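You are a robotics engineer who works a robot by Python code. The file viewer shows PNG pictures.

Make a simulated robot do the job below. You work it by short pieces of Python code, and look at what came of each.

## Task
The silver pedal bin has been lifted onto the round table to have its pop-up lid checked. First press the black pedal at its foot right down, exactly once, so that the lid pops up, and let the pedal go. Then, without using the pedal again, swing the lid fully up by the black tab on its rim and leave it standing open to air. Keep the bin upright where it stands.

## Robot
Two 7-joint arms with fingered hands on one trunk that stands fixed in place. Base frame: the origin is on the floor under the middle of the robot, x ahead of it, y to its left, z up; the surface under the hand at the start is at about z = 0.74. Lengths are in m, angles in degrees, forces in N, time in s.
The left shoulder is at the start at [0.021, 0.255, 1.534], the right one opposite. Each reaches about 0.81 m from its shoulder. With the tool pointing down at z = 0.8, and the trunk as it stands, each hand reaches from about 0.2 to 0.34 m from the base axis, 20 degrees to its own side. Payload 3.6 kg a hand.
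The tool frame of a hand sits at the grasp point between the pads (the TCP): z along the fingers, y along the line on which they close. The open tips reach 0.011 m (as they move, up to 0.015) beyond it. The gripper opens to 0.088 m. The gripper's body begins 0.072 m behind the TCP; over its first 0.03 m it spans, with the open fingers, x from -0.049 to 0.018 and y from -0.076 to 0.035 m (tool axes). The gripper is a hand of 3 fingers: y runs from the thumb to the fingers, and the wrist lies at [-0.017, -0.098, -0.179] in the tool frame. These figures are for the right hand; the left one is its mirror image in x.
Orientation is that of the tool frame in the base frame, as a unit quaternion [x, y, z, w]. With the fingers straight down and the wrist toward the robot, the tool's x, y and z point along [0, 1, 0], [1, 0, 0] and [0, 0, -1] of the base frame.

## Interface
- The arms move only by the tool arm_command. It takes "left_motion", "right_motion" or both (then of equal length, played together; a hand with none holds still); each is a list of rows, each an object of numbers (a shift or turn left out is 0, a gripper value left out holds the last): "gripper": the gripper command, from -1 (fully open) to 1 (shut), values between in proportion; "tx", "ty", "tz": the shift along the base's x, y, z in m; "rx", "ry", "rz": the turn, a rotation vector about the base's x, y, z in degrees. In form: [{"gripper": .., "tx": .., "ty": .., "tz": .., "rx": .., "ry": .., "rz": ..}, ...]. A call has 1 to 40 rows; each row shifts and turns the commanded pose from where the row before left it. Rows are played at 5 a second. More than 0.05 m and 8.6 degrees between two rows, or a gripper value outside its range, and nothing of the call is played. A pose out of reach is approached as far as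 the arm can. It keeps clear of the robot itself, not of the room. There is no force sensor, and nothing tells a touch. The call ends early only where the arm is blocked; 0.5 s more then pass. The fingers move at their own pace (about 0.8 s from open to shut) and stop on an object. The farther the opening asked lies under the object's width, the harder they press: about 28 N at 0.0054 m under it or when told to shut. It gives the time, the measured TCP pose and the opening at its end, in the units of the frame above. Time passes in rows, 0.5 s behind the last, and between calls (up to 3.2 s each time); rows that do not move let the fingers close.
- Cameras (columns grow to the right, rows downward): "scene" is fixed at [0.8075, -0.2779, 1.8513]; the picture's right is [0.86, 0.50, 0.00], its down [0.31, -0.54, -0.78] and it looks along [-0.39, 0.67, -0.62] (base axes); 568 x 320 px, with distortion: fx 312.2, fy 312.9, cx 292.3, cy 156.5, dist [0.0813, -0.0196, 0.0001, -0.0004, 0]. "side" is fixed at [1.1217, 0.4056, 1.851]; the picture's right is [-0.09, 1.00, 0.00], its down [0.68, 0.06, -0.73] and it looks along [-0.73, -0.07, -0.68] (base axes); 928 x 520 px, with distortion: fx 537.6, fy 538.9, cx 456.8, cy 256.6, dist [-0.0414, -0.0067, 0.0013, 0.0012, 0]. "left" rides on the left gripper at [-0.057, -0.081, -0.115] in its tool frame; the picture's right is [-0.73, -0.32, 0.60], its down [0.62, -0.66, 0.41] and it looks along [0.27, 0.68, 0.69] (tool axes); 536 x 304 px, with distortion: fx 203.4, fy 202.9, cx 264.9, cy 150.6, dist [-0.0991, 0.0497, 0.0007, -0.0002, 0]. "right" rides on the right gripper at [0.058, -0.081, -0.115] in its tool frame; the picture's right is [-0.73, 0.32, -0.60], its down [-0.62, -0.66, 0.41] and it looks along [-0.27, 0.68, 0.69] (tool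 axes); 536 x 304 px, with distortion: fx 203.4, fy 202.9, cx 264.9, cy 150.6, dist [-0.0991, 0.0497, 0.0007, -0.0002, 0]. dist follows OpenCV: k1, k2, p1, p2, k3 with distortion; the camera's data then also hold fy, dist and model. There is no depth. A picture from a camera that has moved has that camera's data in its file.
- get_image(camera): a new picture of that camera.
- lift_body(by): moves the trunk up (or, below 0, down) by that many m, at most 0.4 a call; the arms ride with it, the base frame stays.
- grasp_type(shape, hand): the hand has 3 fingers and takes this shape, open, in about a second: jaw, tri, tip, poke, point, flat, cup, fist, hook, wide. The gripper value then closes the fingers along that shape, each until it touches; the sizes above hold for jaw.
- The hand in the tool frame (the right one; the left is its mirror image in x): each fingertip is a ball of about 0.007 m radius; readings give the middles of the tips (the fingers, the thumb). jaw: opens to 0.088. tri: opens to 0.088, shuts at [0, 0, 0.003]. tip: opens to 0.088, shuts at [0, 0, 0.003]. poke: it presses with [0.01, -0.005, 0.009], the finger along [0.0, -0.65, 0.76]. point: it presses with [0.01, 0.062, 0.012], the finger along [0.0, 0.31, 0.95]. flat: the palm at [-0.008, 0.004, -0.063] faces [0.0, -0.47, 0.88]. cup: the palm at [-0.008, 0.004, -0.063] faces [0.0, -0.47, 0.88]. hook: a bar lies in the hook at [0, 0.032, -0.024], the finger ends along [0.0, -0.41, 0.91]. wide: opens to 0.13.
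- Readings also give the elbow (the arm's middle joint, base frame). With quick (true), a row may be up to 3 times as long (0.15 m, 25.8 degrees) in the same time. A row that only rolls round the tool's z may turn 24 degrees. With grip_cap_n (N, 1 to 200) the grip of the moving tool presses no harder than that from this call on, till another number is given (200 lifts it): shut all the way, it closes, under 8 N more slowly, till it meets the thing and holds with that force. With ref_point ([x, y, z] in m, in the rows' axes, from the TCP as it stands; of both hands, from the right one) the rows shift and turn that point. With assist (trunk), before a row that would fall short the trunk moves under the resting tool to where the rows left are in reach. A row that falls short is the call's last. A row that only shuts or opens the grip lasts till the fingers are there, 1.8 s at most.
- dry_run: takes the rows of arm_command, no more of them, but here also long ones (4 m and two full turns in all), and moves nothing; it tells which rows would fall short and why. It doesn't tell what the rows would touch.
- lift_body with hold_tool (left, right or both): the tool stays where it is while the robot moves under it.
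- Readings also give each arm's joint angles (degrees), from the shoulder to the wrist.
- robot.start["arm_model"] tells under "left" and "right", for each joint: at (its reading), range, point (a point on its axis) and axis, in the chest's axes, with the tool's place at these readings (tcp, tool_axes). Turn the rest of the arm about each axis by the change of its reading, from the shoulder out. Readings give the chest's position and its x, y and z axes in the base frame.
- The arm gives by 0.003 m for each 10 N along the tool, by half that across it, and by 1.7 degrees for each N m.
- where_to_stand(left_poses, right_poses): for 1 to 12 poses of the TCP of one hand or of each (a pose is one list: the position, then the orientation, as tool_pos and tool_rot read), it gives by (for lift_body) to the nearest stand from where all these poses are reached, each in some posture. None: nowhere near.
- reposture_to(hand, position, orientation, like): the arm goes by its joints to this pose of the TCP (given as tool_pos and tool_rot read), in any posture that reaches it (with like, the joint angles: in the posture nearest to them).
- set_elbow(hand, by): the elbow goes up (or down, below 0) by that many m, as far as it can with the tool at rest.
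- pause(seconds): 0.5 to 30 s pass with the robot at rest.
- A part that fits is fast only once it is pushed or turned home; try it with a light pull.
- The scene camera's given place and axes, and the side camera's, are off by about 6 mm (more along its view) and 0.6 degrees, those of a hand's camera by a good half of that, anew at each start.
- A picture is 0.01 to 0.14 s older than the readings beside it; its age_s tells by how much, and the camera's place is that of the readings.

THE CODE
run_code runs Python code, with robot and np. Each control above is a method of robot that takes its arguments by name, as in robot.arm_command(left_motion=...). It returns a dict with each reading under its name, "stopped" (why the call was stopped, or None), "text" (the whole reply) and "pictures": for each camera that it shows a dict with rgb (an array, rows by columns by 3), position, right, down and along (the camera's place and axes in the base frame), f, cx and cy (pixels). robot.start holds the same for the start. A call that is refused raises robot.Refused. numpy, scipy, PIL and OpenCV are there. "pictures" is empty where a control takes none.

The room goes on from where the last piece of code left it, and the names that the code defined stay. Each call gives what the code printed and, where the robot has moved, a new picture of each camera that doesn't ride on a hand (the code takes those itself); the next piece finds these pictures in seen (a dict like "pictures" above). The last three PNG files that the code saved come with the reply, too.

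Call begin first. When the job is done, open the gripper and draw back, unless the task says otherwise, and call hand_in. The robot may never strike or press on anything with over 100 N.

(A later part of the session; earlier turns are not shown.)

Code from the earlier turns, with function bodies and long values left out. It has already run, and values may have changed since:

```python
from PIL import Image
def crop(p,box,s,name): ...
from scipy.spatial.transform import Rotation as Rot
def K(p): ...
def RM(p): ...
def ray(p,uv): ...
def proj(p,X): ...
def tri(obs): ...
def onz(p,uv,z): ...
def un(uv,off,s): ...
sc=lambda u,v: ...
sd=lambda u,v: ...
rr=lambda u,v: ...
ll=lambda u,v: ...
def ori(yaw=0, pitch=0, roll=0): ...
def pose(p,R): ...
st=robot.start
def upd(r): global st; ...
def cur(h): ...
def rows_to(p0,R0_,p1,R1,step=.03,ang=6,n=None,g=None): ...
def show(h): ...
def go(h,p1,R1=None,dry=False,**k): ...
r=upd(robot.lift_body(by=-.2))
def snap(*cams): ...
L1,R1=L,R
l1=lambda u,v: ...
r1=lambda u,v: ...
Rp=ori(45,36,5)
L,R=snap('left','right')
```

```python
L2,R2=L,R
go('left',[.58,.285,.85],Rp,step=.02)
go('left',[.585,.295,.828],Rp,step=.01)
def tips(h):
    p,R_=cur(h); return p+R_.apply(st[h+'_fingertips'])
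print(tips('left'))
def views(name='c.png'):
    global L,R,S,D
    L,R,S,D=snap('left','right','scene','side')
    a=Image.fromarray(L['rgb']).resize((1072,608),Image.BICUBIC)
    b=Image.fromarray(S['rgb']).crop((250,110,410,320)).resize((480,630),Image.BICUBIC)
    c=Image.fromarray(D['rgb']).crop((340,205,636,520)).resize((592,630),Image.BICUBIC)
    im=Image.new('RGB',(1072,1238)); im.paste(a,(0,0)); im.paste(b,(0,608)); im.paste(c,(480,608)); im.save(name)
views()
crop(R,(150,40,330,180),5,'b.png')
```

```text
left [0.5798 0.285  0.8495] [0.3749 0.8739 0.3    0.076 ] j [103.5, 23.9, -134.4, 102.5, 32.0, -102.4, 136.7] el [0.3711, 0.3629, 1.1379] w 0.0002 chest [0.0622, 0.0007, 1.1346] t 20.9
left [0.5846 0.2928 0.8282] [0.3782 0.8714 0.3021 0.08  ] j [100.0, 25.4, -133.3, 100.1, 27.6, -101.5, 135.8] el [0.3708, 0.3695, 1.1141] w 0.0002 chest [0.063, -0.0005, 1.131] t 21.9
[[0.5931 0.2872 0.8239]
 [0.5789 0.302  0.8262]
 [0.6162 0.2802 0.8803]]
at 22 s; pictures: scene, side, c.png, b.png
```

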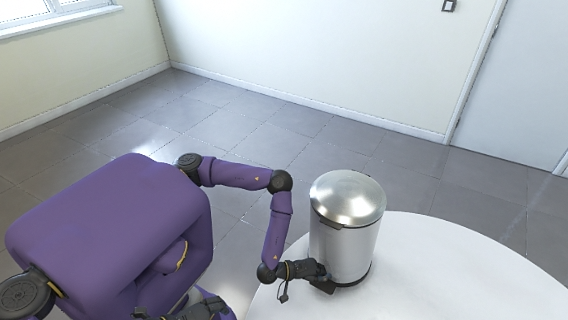

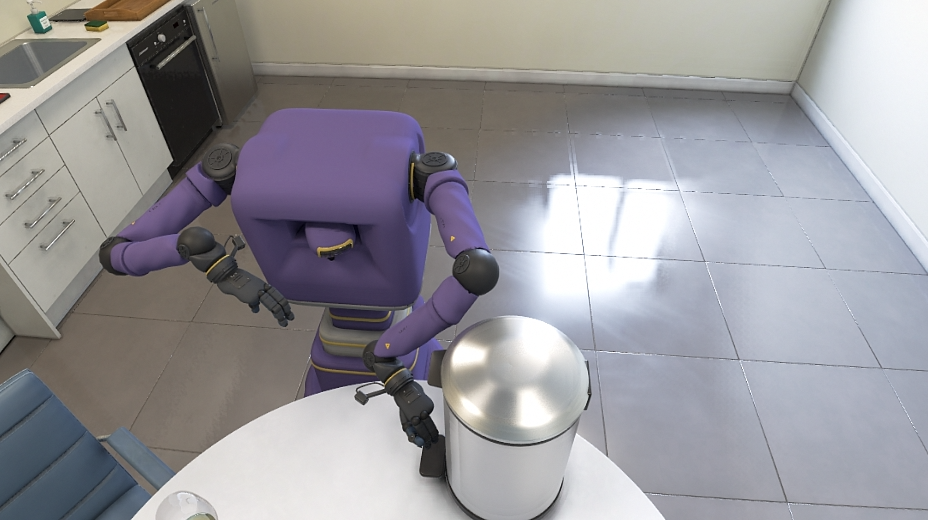

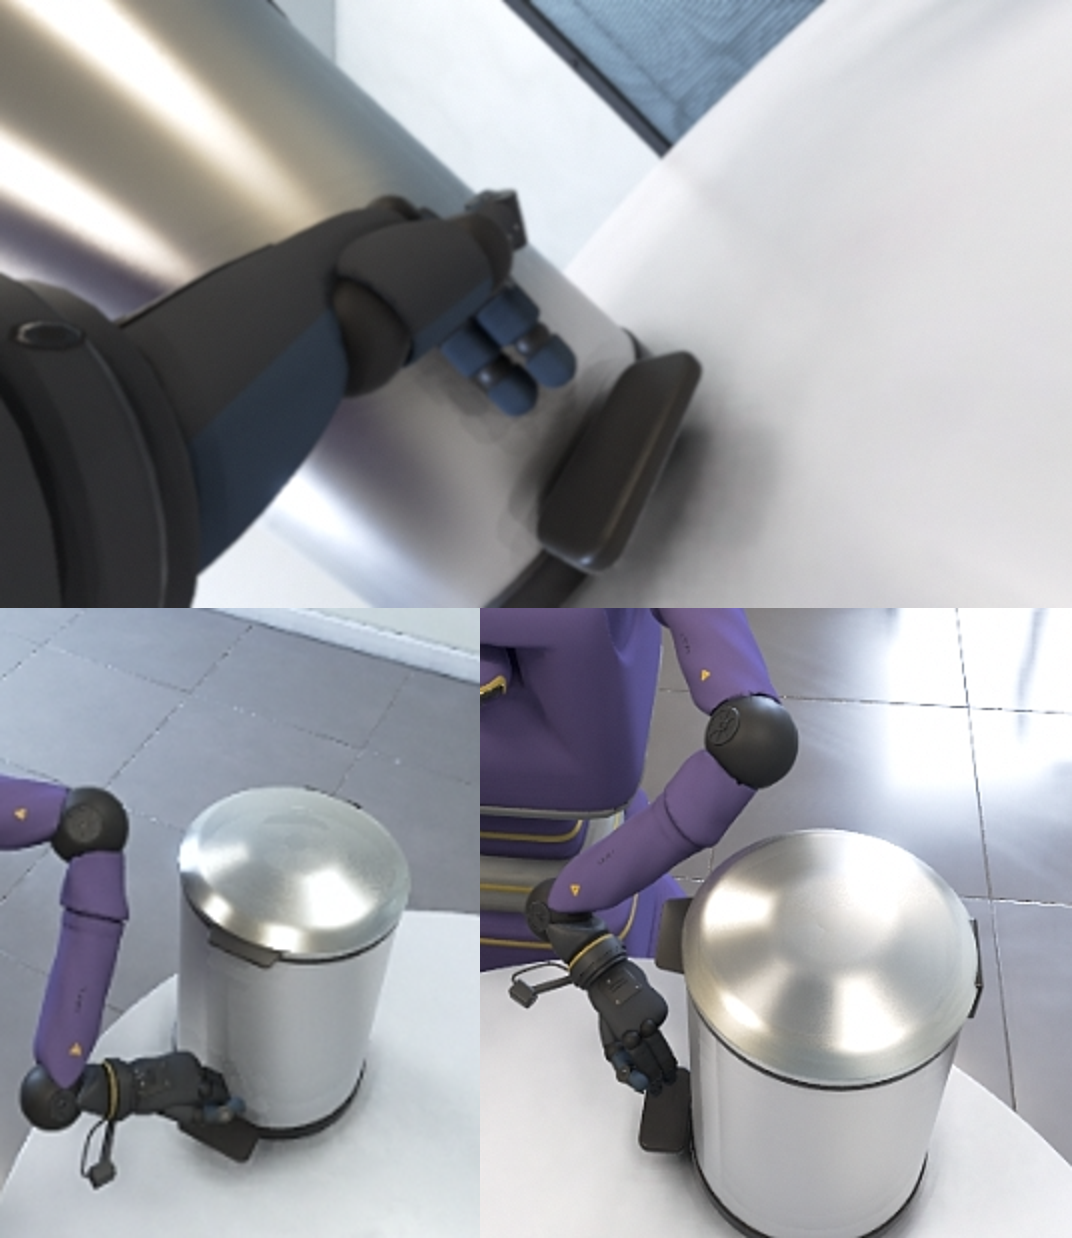

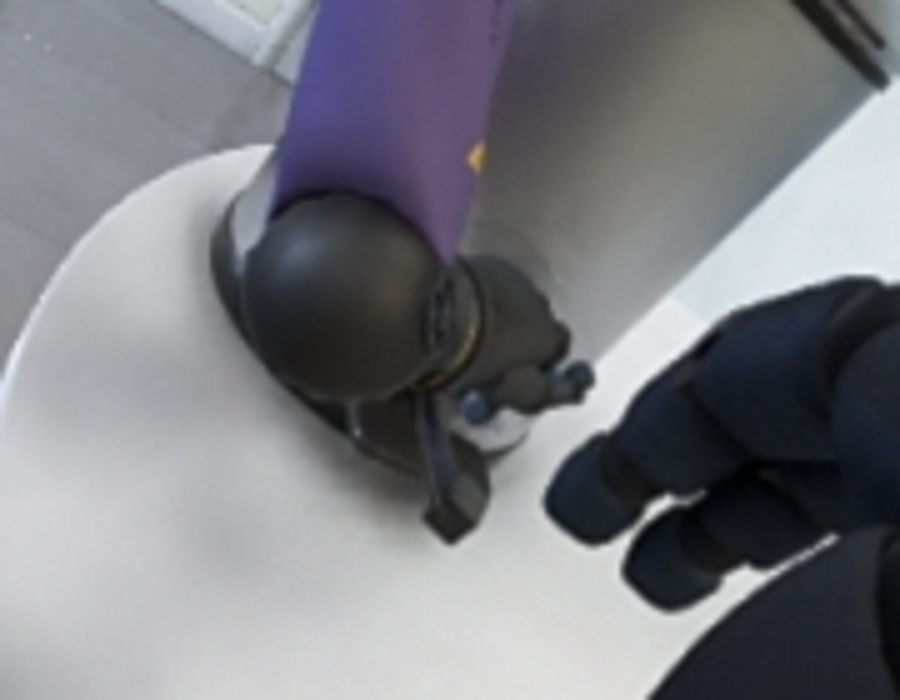

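```python
L3=L;S3=S;D3=D
from PIL import ImageDraw
def overlay(p,polys,box,s,pts=None):
    im=Image.fromarray(p['rgb']).crop(box); im=im.resize((im.width*s,im.height*s),Image.BICUBIC)
    im=im.point(lambda v:int(255*(v/255)**.65)); d=ImageDraw.Draw(im)
    for poly in polys:
        uv=(proj(p,poly)+.5-box[:2])*s; d.line([tuple(x) for x in uv],fill=(255,0,0),width=1)
    if pts is not None:
        for u in (proj(p,pts)+.5-box[:2])*s: d.ellipse([u[0]-3,u[1]-3,u[0]+3,u[1]+3],outline=(0,255,0))
    return im
def rect(x0,x1,y0,y1,z): return np.array([[x0,y0,z],[x1,y0,z],[x1,y1,z],[x0,y1,z],[x0,y0,z]])
def tile(ims,name):
    W=sum(i.width for i in ims);H=max(i.height for i in ims);o=Image.new('RGB',(W,H));x=0
    for i in ims:o.paste(i,(x,0));x+=i.width
    o.save(name)
ped=[rect(.544,.636,.281,.331,.789),rect(.544,.636,.281,.331,.781)]
tp=tips('left')[:2]; below=tp.copy(); below[:,2]=.789
tile([overlay(L1,ped,(350,170,430,260),6),overlay(L2,ped,(300,185,390,290),6),overlay(L3,ped,(235,160,365,295),5,np.r_[tp,below])],'a.png')
tile([overlay(R1,ped,(140,20,220,80),8),overlay(D3,ped,(395,400,465,490),8,np.r_[tp,below]),overlay(S3,ped,(295,255,350,305),8,np.r_[tp,below])],'b.png')
```

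```text
at 22 s; pictures: a.png, b.png
```

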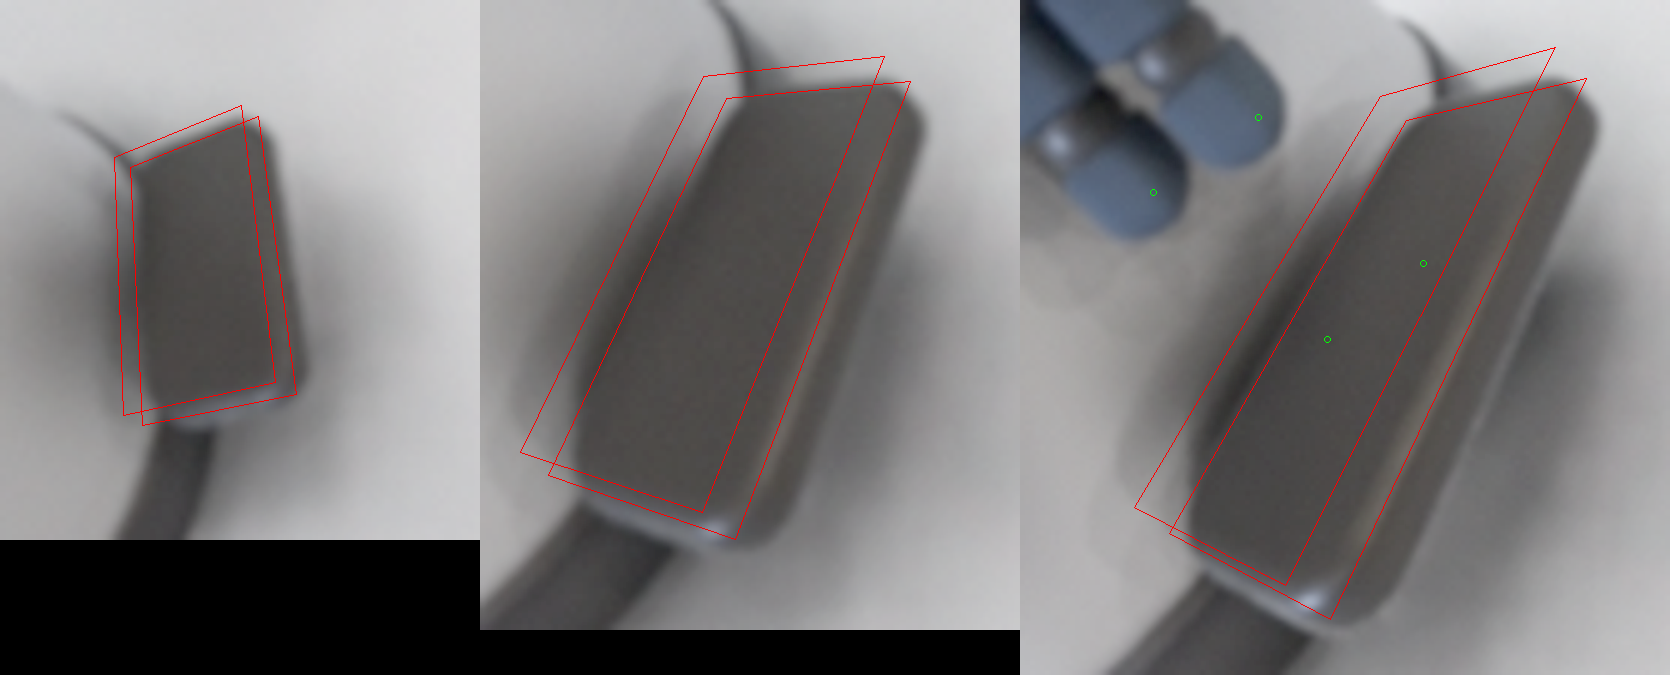

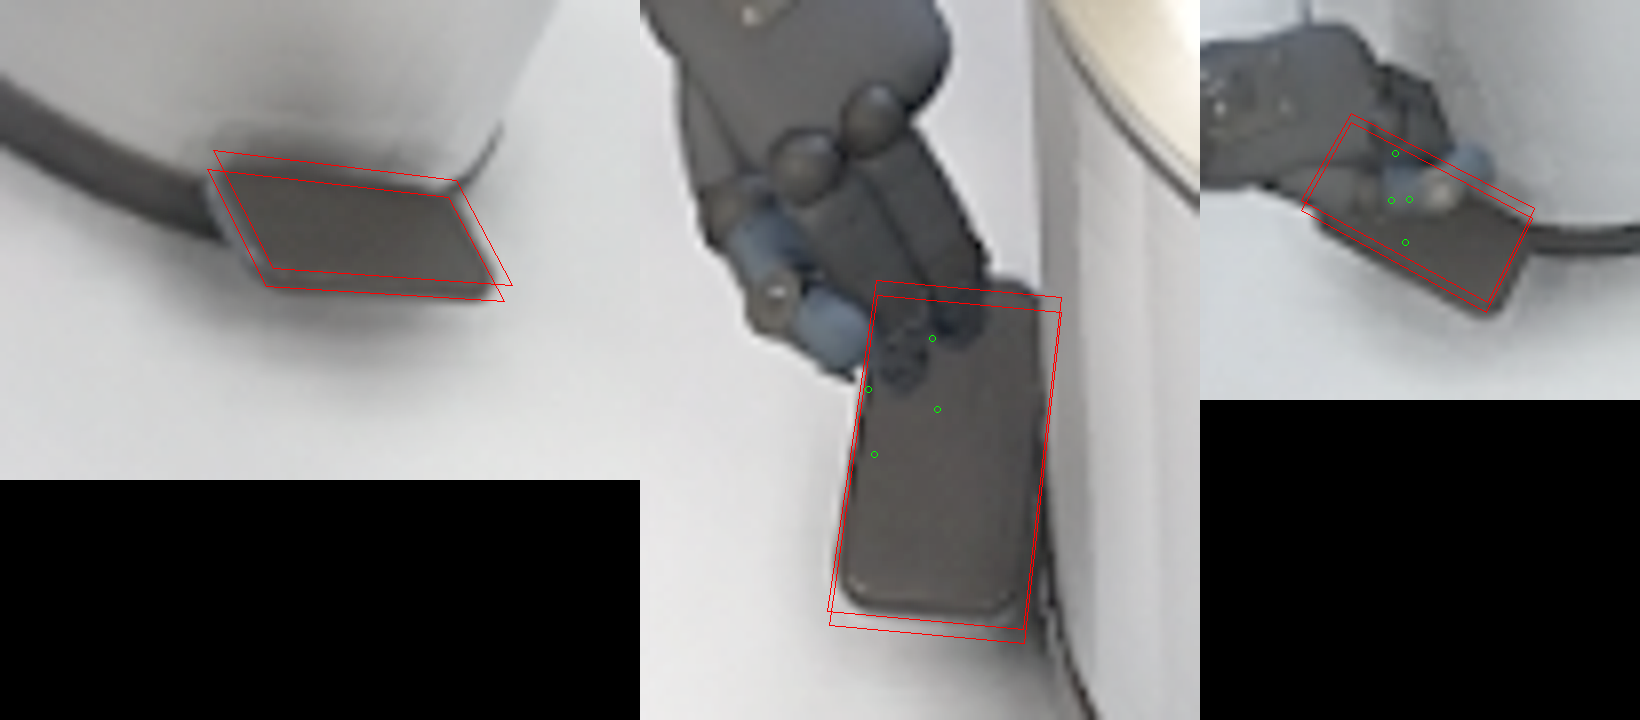

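```python
def mv(h,dx=0,dy=0,dz=0,n=1,**k):
    r=upd(robot.arm_command(**{h+'_motion':[dict(tx=dx/n,ty=dy/n,tz=dz/n) for _ in range(n)]},**k)); show(h); return r
mv('left',.002,.003,-.02,4)
mv('left',0,0,-.012,4)
print(tips('left'))
views()
```

```text
left [0.5872 0.2973 0.8089] [0.3769 0.8728 0.2989 0.082 ] j [94.7, 26.5, -130.1, 96.7, 23.4, -100.9, 134.2] el [0.3669, 0.3742, 1.0943] w 0.0002 chest [0.0626, 0.0001, 1.1333] t 23.1
left [0.585  0.2958 0.7938] [0.3769 0.8728 0.2989 0.082 ] j [92.7, 25.8, -130.2, 95.0, 22.5, -100.5, 134.9] el [0.3662, 0.3701, 1.0841] w 0.0002 chest [0.0626, 0.0001, 1.1333] t 24.2
[[0.5935 0.2902 0.7895]
 [0.5793 0.3049 0.7917]
 [0.6165 0.2837 0.8461]]
at 24 s; pictures: scene, side, c.png
```

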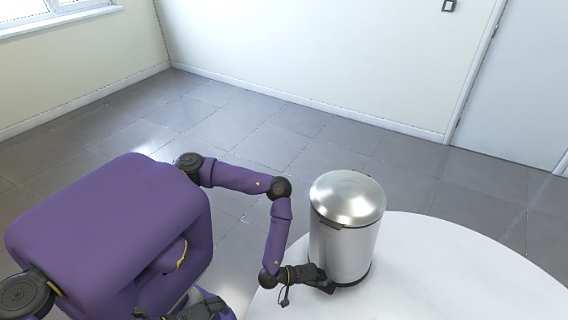

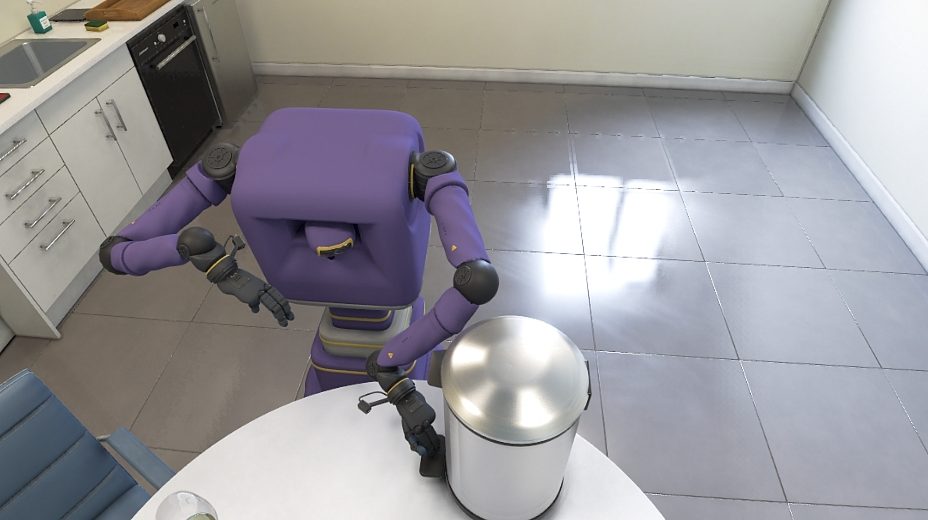

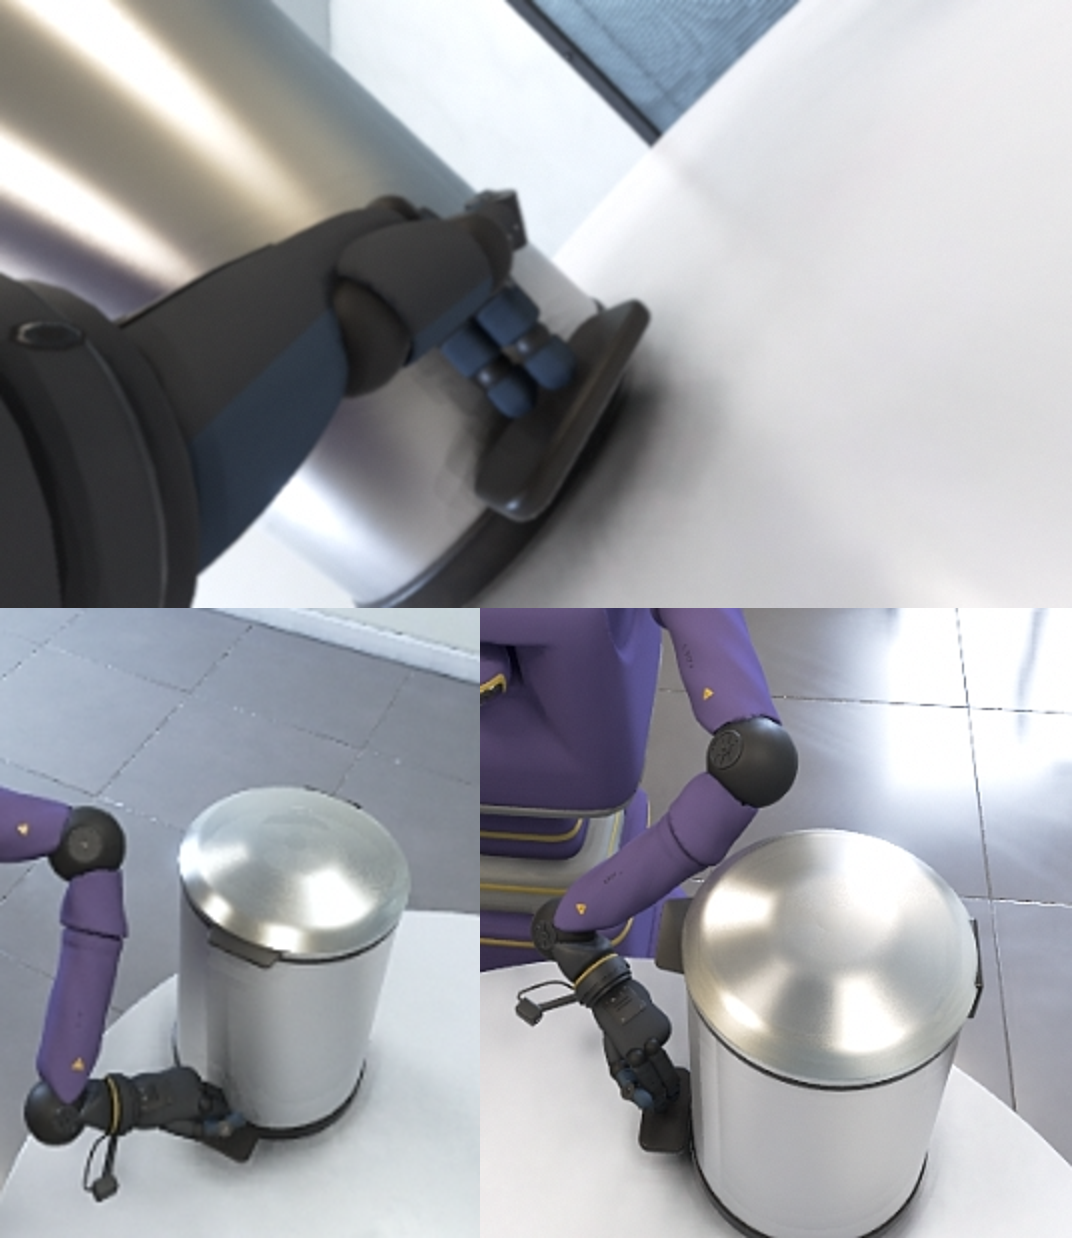

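```python
L4=L
hist=[]
mv('left',0,0,-.008,3); depth=.008
print(st['left_fingertips'])
views(); hist.append((depth,L,S,D,R))
```

```text
left [0.5879 0.2961 0.7949] [0.3741 0.8722 0.3031 0.087 ] j [91.2, 26.0, -128.7, 93.8, 20.9, -100.7, 134.3] el [0.3649, 0.3705, 1.0772] w 0.0002 chest [0.0603, -0.0002, 1.1338] t 25.1
[[-0.0101, 0.0011, 0.0044], [0.0097, 0.0011, 0.0045], [-0.0264, 0.0432, -0.0362]]
at 25 s; pictures: scene, side, c.png
```

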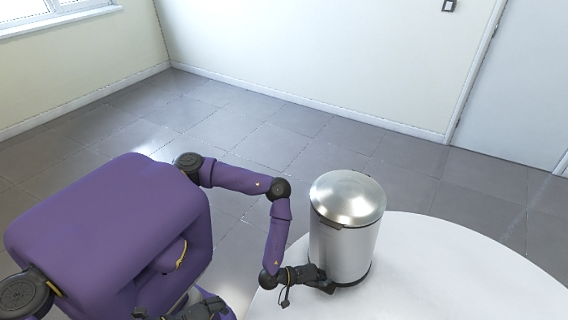

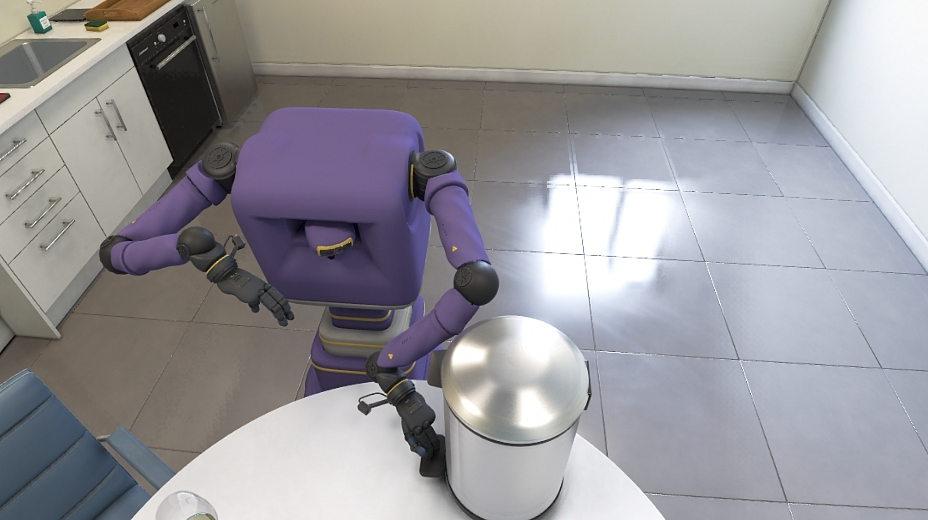

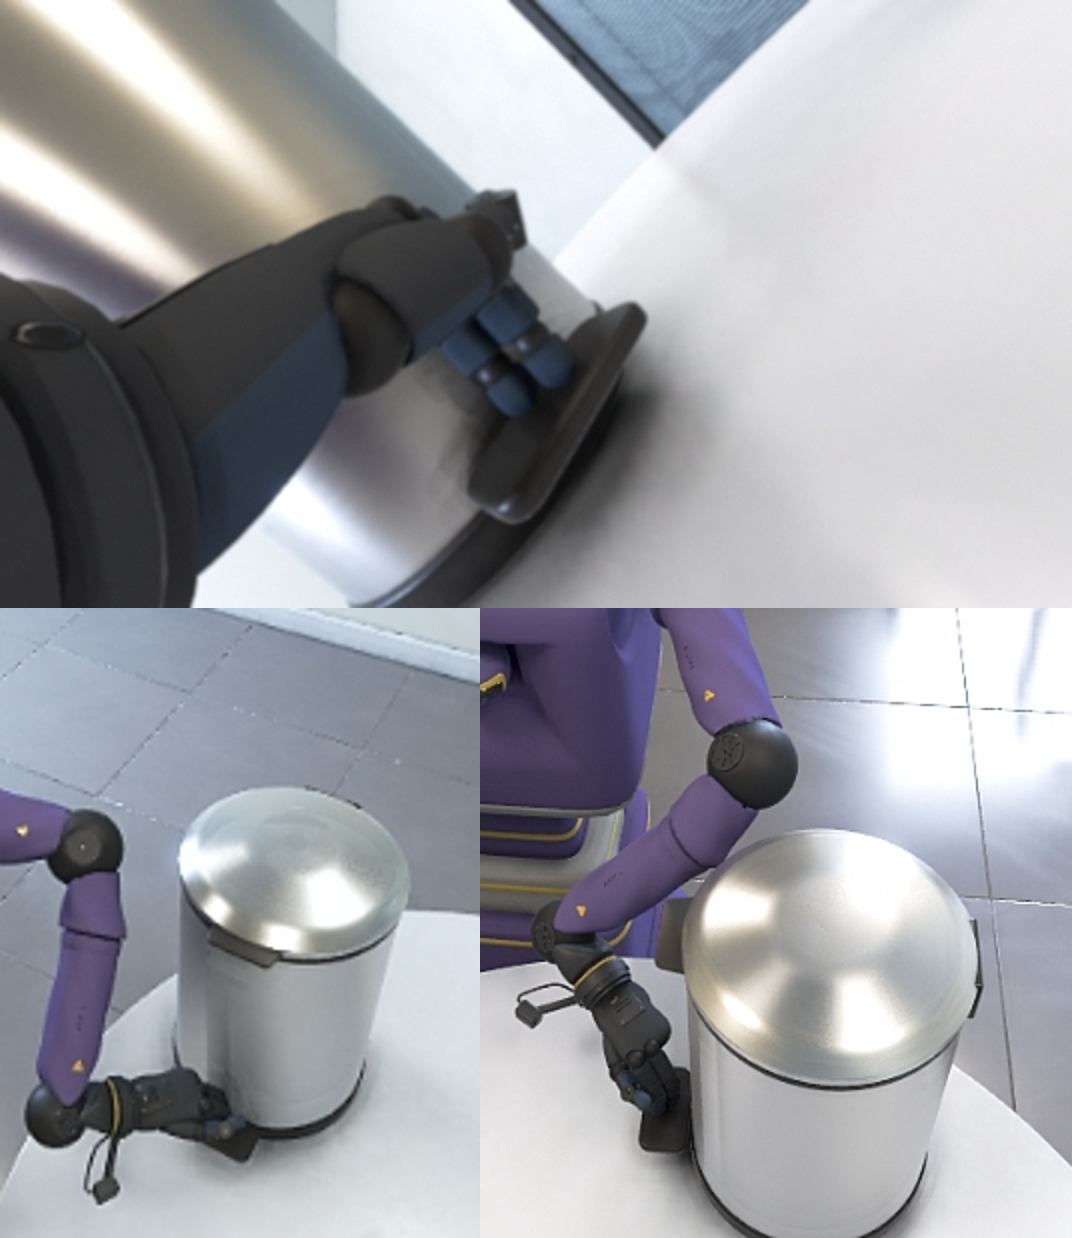

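```python
AM=robot.start['arm_model']
def fk(h,q,chest=None,axes=None):
    m=AM[h]; T=np.eye(4); 
    for a,p,q0,qq in zip(m['axis'],m['point'],m['at'],q):
        a=np.array(a)/np.linalg.norm(a);p=np.array(p);Rj=Rot.from_rotvec(a*np.radians(qq-q0)).as_matrix()
        Tj=np.eye(4);Tj[:3,:3]=Rj;Tj[:3,3]=p-Rj@p;T=T@Tj
    C=np.array(st['chest axes'] if axes is None else axes).T; c=np.array(st['chest position'] if chest is None else chest)
    return c+C@(T[:3,:3]@m['tcp']+T[:3,3]), Rot.from_matrix(C@T[:3,:3]@np.array(m['tool_axes']).T)
print(fk('left',st['left_joint angles'])[0], fk('left',[92.7, 25.8, -130.2, 95.0, 22.5, -100.5, 134.9],[0.0626, 0.0001, 1.1333])[0])
mv('left',0,0,-.004,2); depth+=.004
print(st['left_fingertips'],fk('left',st['left_joint angles'])[0])
views(); hist.append((depth,L,S,D,R))
```

```text
[0.585  0.2937 0.7964] [0.5843 0.2944 0.7985]
left [0.5873 0.2961 0.7916] [0.374  0.8721 0.303  0.088 ] j [90.8, 26.0, -128.7, 93.3, 20.5, -100.5, 134.5] el [0.3606, 0.3685, 1.0721] w 0.0002 chest [0.0602, -0.0003, 1.1337] t 25.9
[[-0.0103, -0.0003, 0.0033], [0.0103, -0.0003, 0.0036], [-0.0264, 0.0432, -0.0362]] [0.5856 0.2949 0.7941]
at 26 s; pictures: scene, side, c.png
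```

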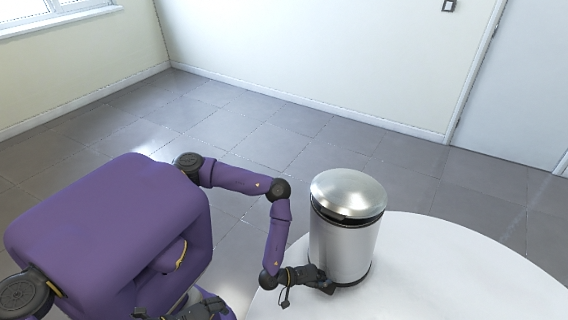

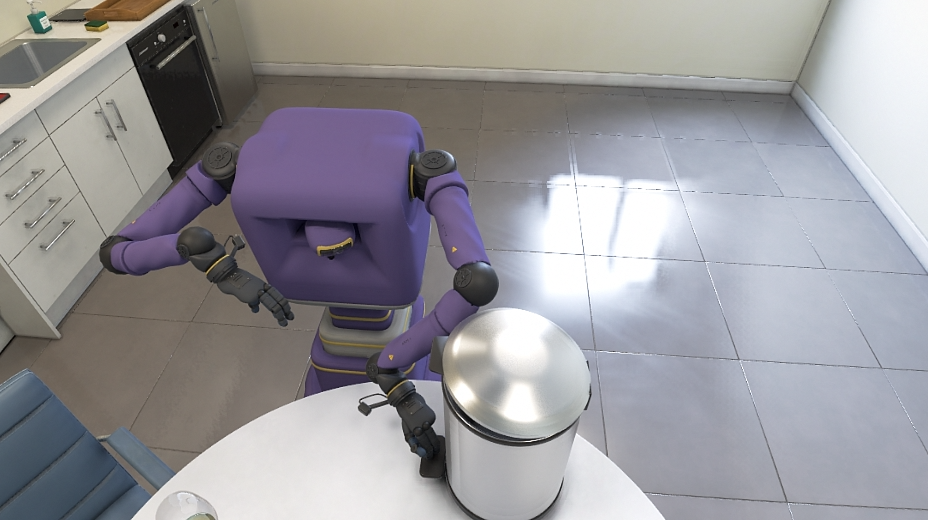

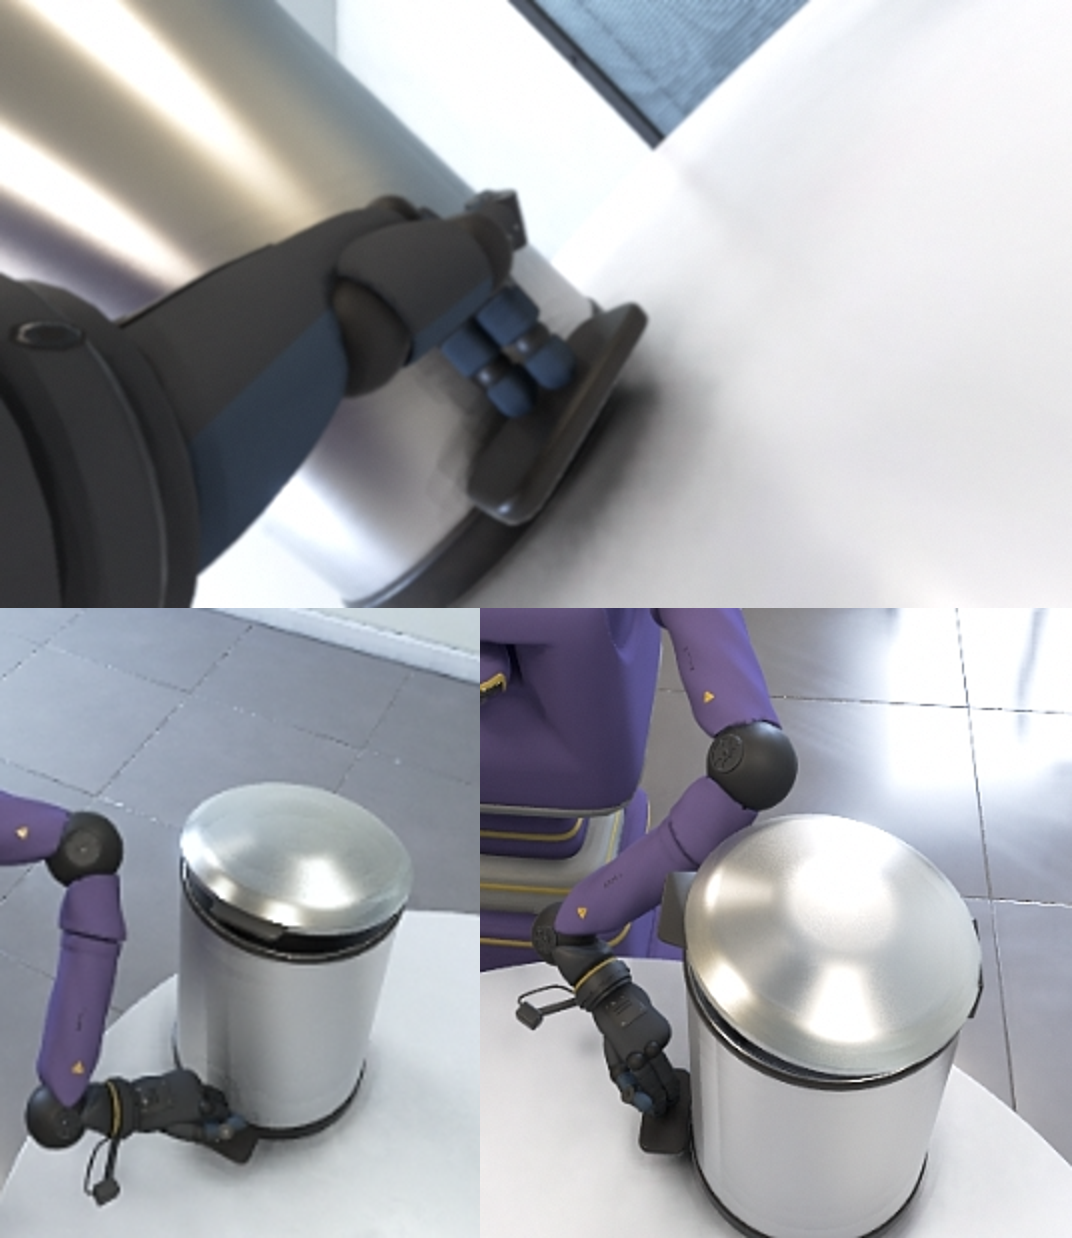

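```python
mv('left',0,0,-.009,3); depth+=.009
print(st['left_fingertips'],fk('left',st['left_joint angles'])[0])
def views(name='c.png'):
    global L,R,S,D
    L,R,S,D=snap('left','right','scene','side')
    a=Image.fromarray(L['rgb']).resize((1072,608),Image.BICUBIC)
    b=Image.fromarray(S['rgb']).crop((260,70,440,320)).resize((450,625),Image.BICUBIC)
    c=Image.fromarray(D['rgb']).crop((345,205,655,520)).resize((620,630),Image.BICUBIC)
    im=Image.new('RGB',(1072,1238)); im.paste(a,(0,0)); im.paste(b,(0,608)); im.paste(c,(452,608)); im.save(name)
views(); hist.append((depth,L,S,D,R))
```

```text
left [0.5887 0.296  0.7804] [0.3752 0.8724 0.3011 0.087 ] j [89.3, 25.4, -128.7, 91.5, 19.8, -99.7, 134.9] el [0.3616, 0.3657, 1.0646] w 0.0002 chest [0.0604, -0.0003, 1.1336] t 27.2
[[-0.0103, -0.0003, 0.0033], [0.0103, -0.0003, 0.0036], [-0.0264, 0.0432, -0.0362]] [0.5864 0.2946 0.7833]
at 27 s; pictures: scene, side, c.png
```

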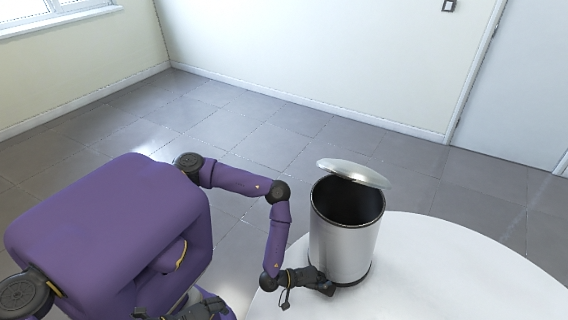

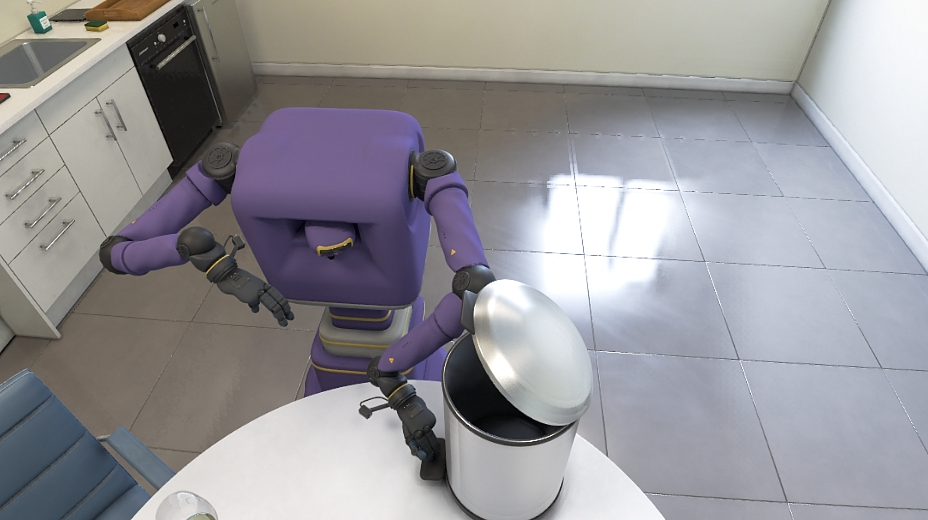

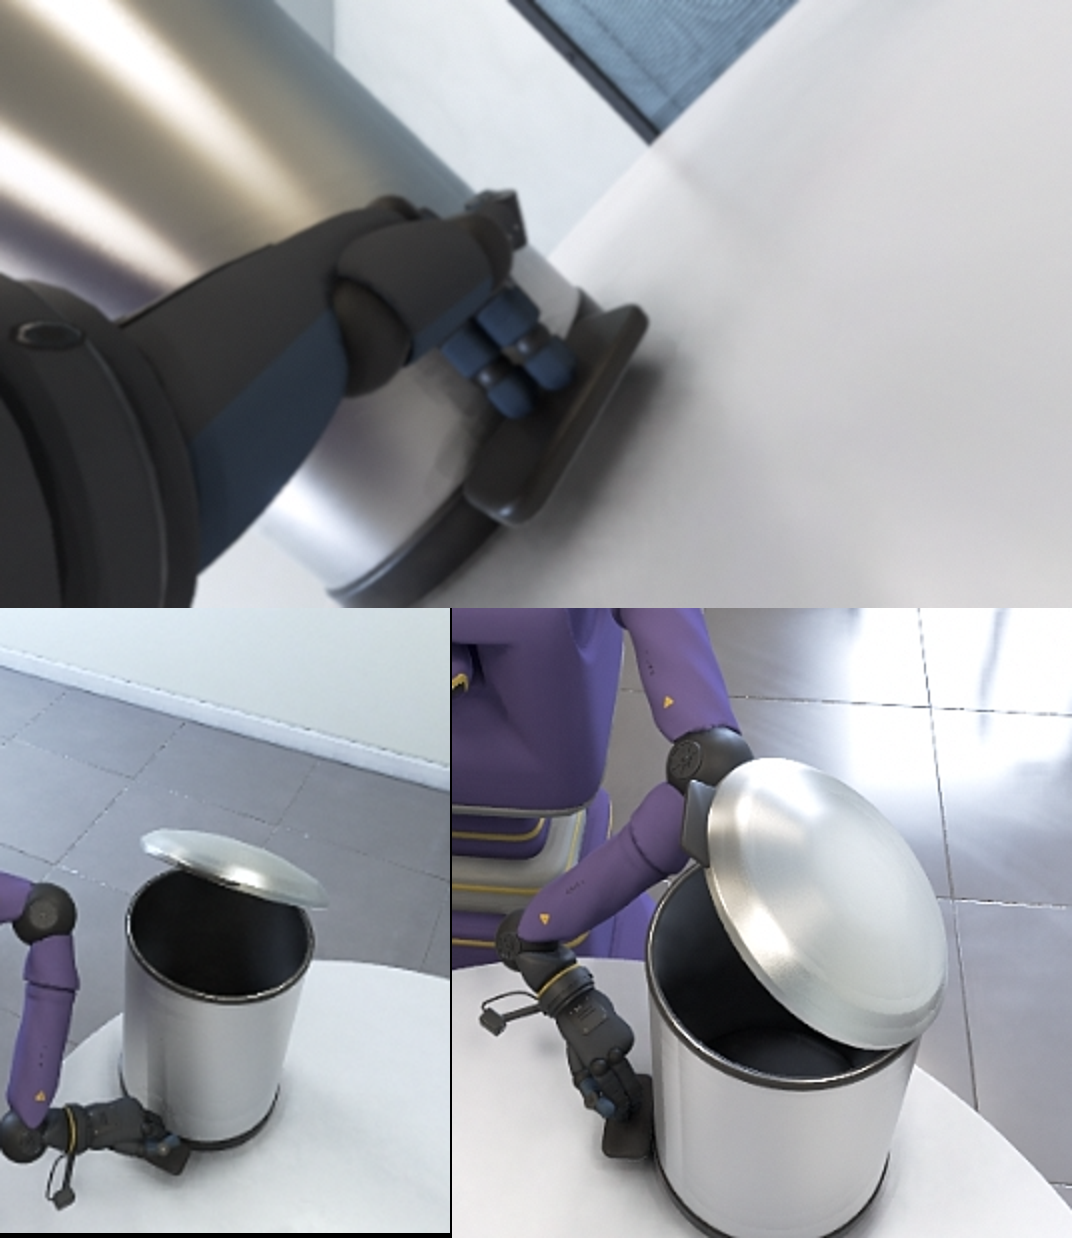

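```python
mv('left',0,0,-.006,3); depth+=.006
print(depth,st['left_fingertips'],fk('left',st['left_joint angles'])[0])
views(); hist.append((depth,L,S,D,R))
```

```text
left [0.5891 0.2953 0.7719] [0.3751 0.8722 0.3021 0.086 ] j [87.4, 25.6, -127.3, 90.4, 18.4, -99.7, 134.1] el [0.3586, 0.3689, 1.0566] w 0.0002 chest [0.0607, -0.0001, 1.134] t 28.5
0.026999999999999996 [[-0.0103, -0.0003, 0.0033], [0.0103, -0.0003, 0.0036], [-0.0264, 0.0432, -0.0362]] [0.5856 0.2948 0.7759]
at 29 s; pictures: scene, side, c.png
```

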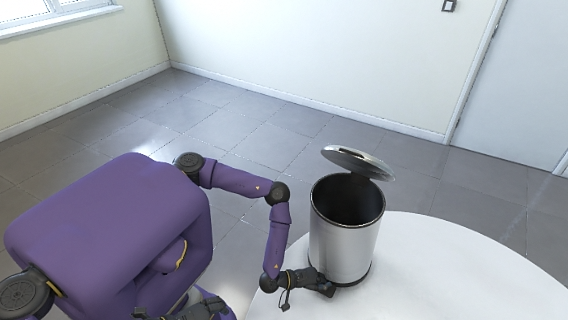

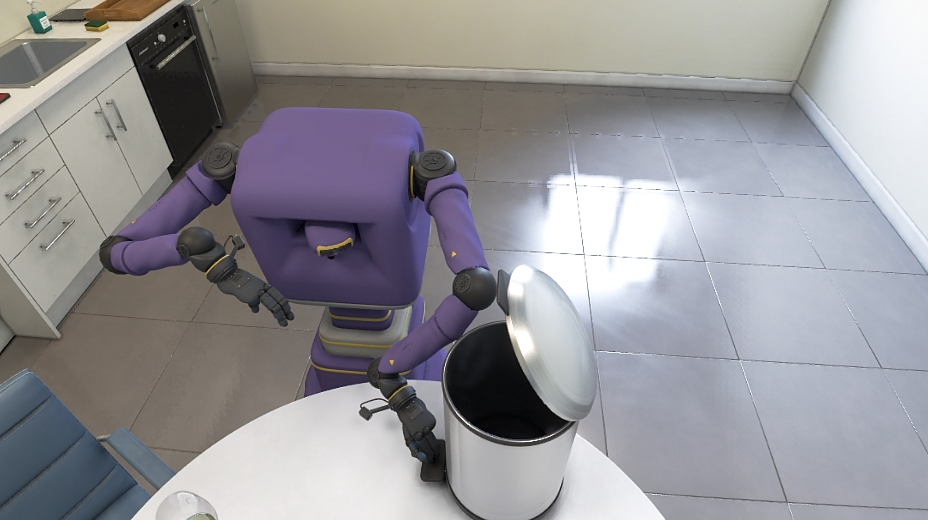

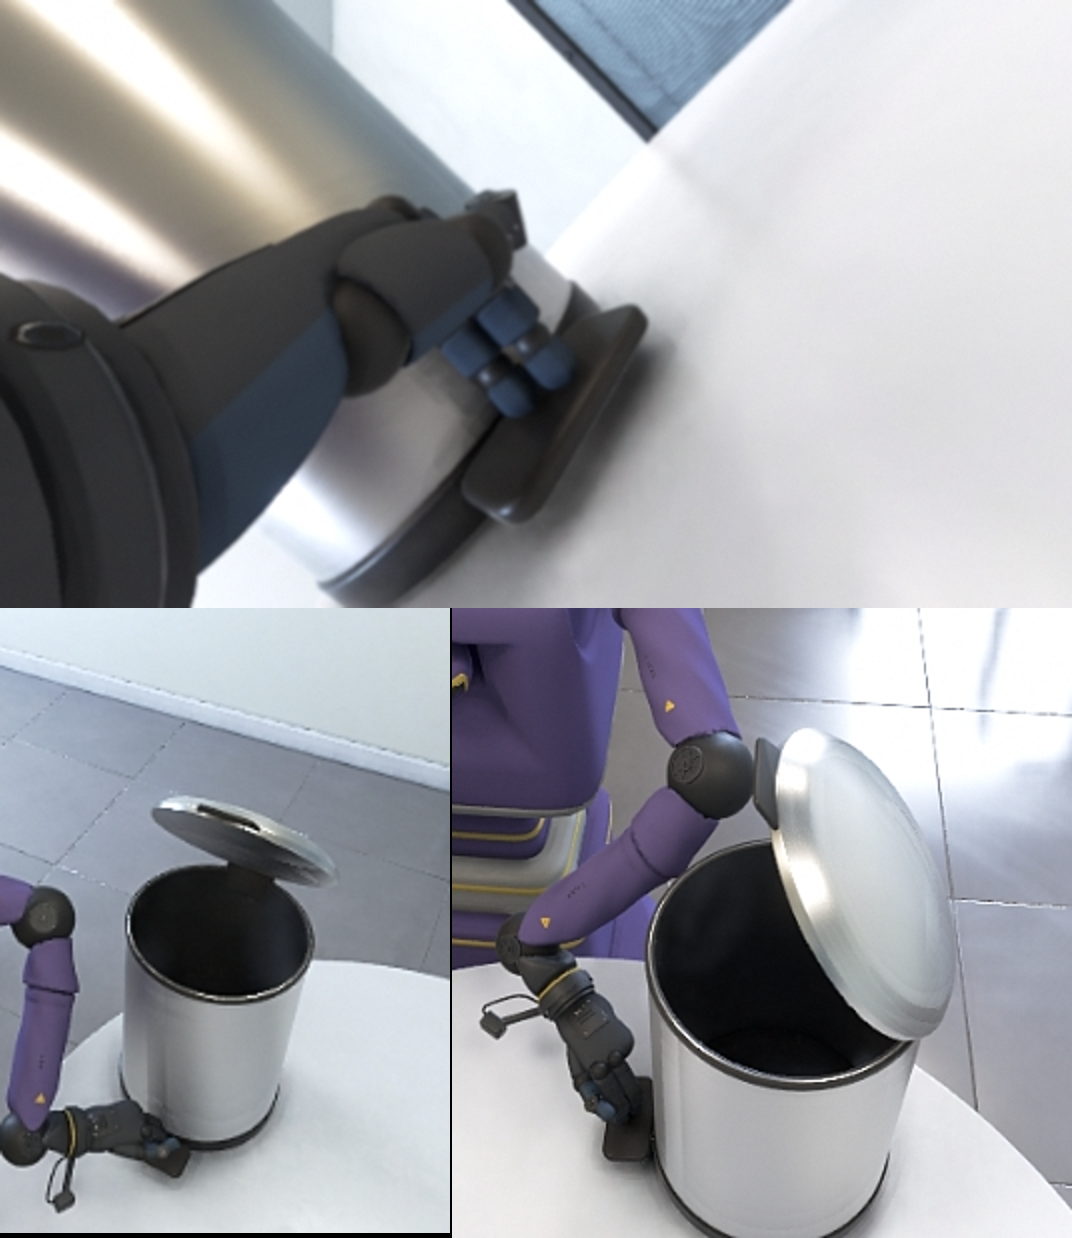

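```python
mv('left',0,0,-.004,2); depth+=.004
print(depth,st['left_fingertips'],fk('left',st['left_joint angles'])[0])
views(); hist.append((depth,L,S,D,R))
```

```text
left [0.5875 0.2969 0.7684] [0.3751 0.8722 0.3021 0.085 ] j [86.9, 25.3, -127.3, 89.7, 18.3, -99.5, 134.2] el [0.3609, 0.3677, 1.0527] w 0.0002 chest [0.0619, -0.0006, 1.1342] t 29.6
0.030999999999999996 [[-0.0103, -0.0003, 0.0033], [0.0103, -0.0003, 0.0036], [-0.0264, 0.0432, -0.0362]] [0.5868 0.2941 0.7725]
at 30 s; pictures: scene, side, c.png
```

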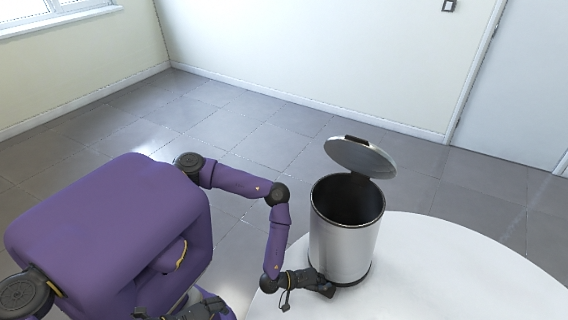

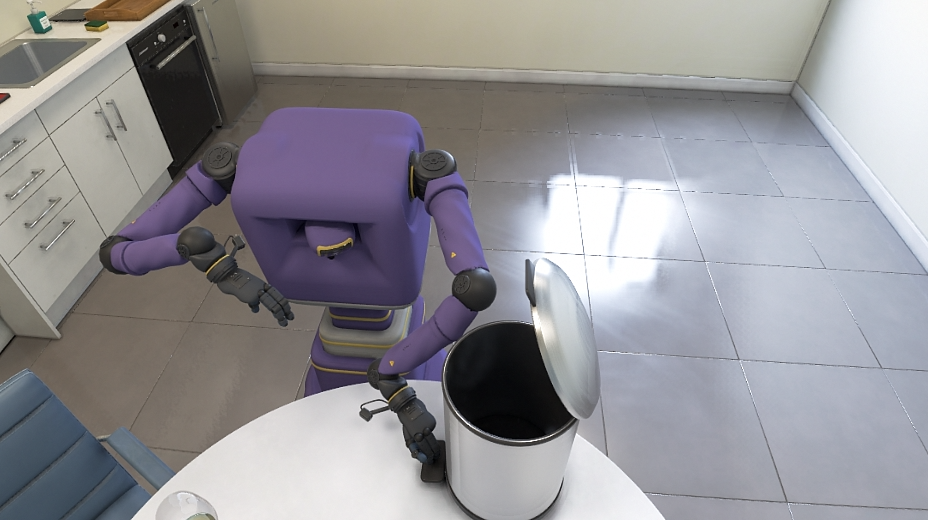

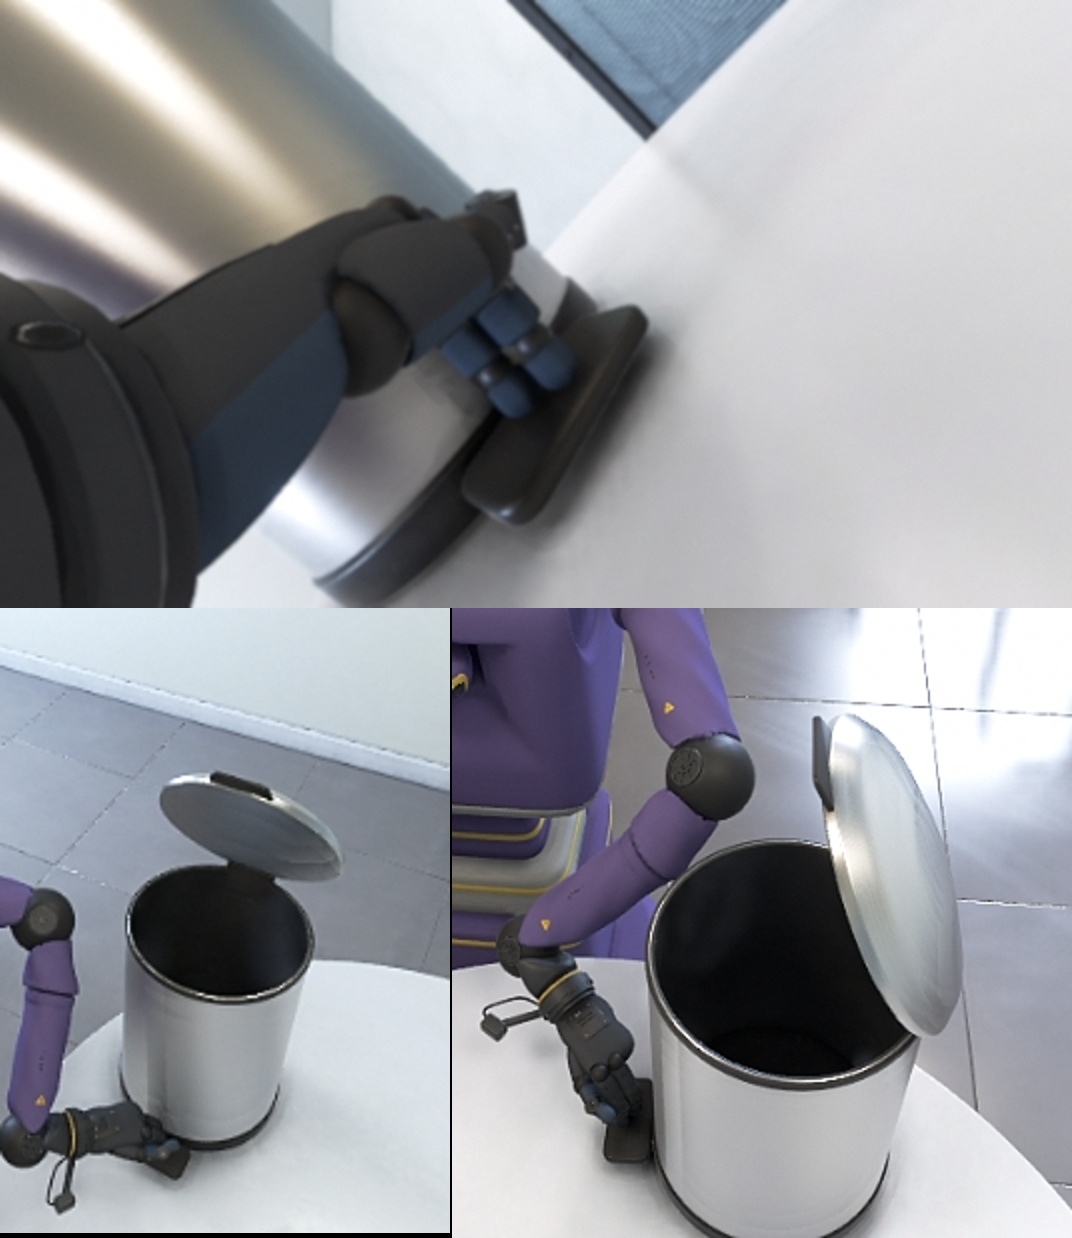

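```python
mv('left',0,0,-.004,2); depth+=.004
print(depth,st['left_fingertips'],fk('left',st['left_joint angles'])[0])
views(); hist.append((depth,L,S,D,R))
```

```text
left [0.5886 0.2966 0.7647] [0.3742 0.8724 0.3031 0.084 ] j [86.3, 25.0, -127.3, 88.8, 18.1, -99.2, 134.2] el [0.3595, 0.366, 1.0512] w 0.0002 chest [0.0616, -0.0008, 1.1343] t 30.6
0.034999999999999996 [[-0.0096, 0.0001, 0.0033], [0.0094, -0.0005, 0.0036], [-0.0264, 0.0432, -0.0362]] [0.587  0.2943 0.7686]
at 31 s; pictures: scene, side, c.png
```

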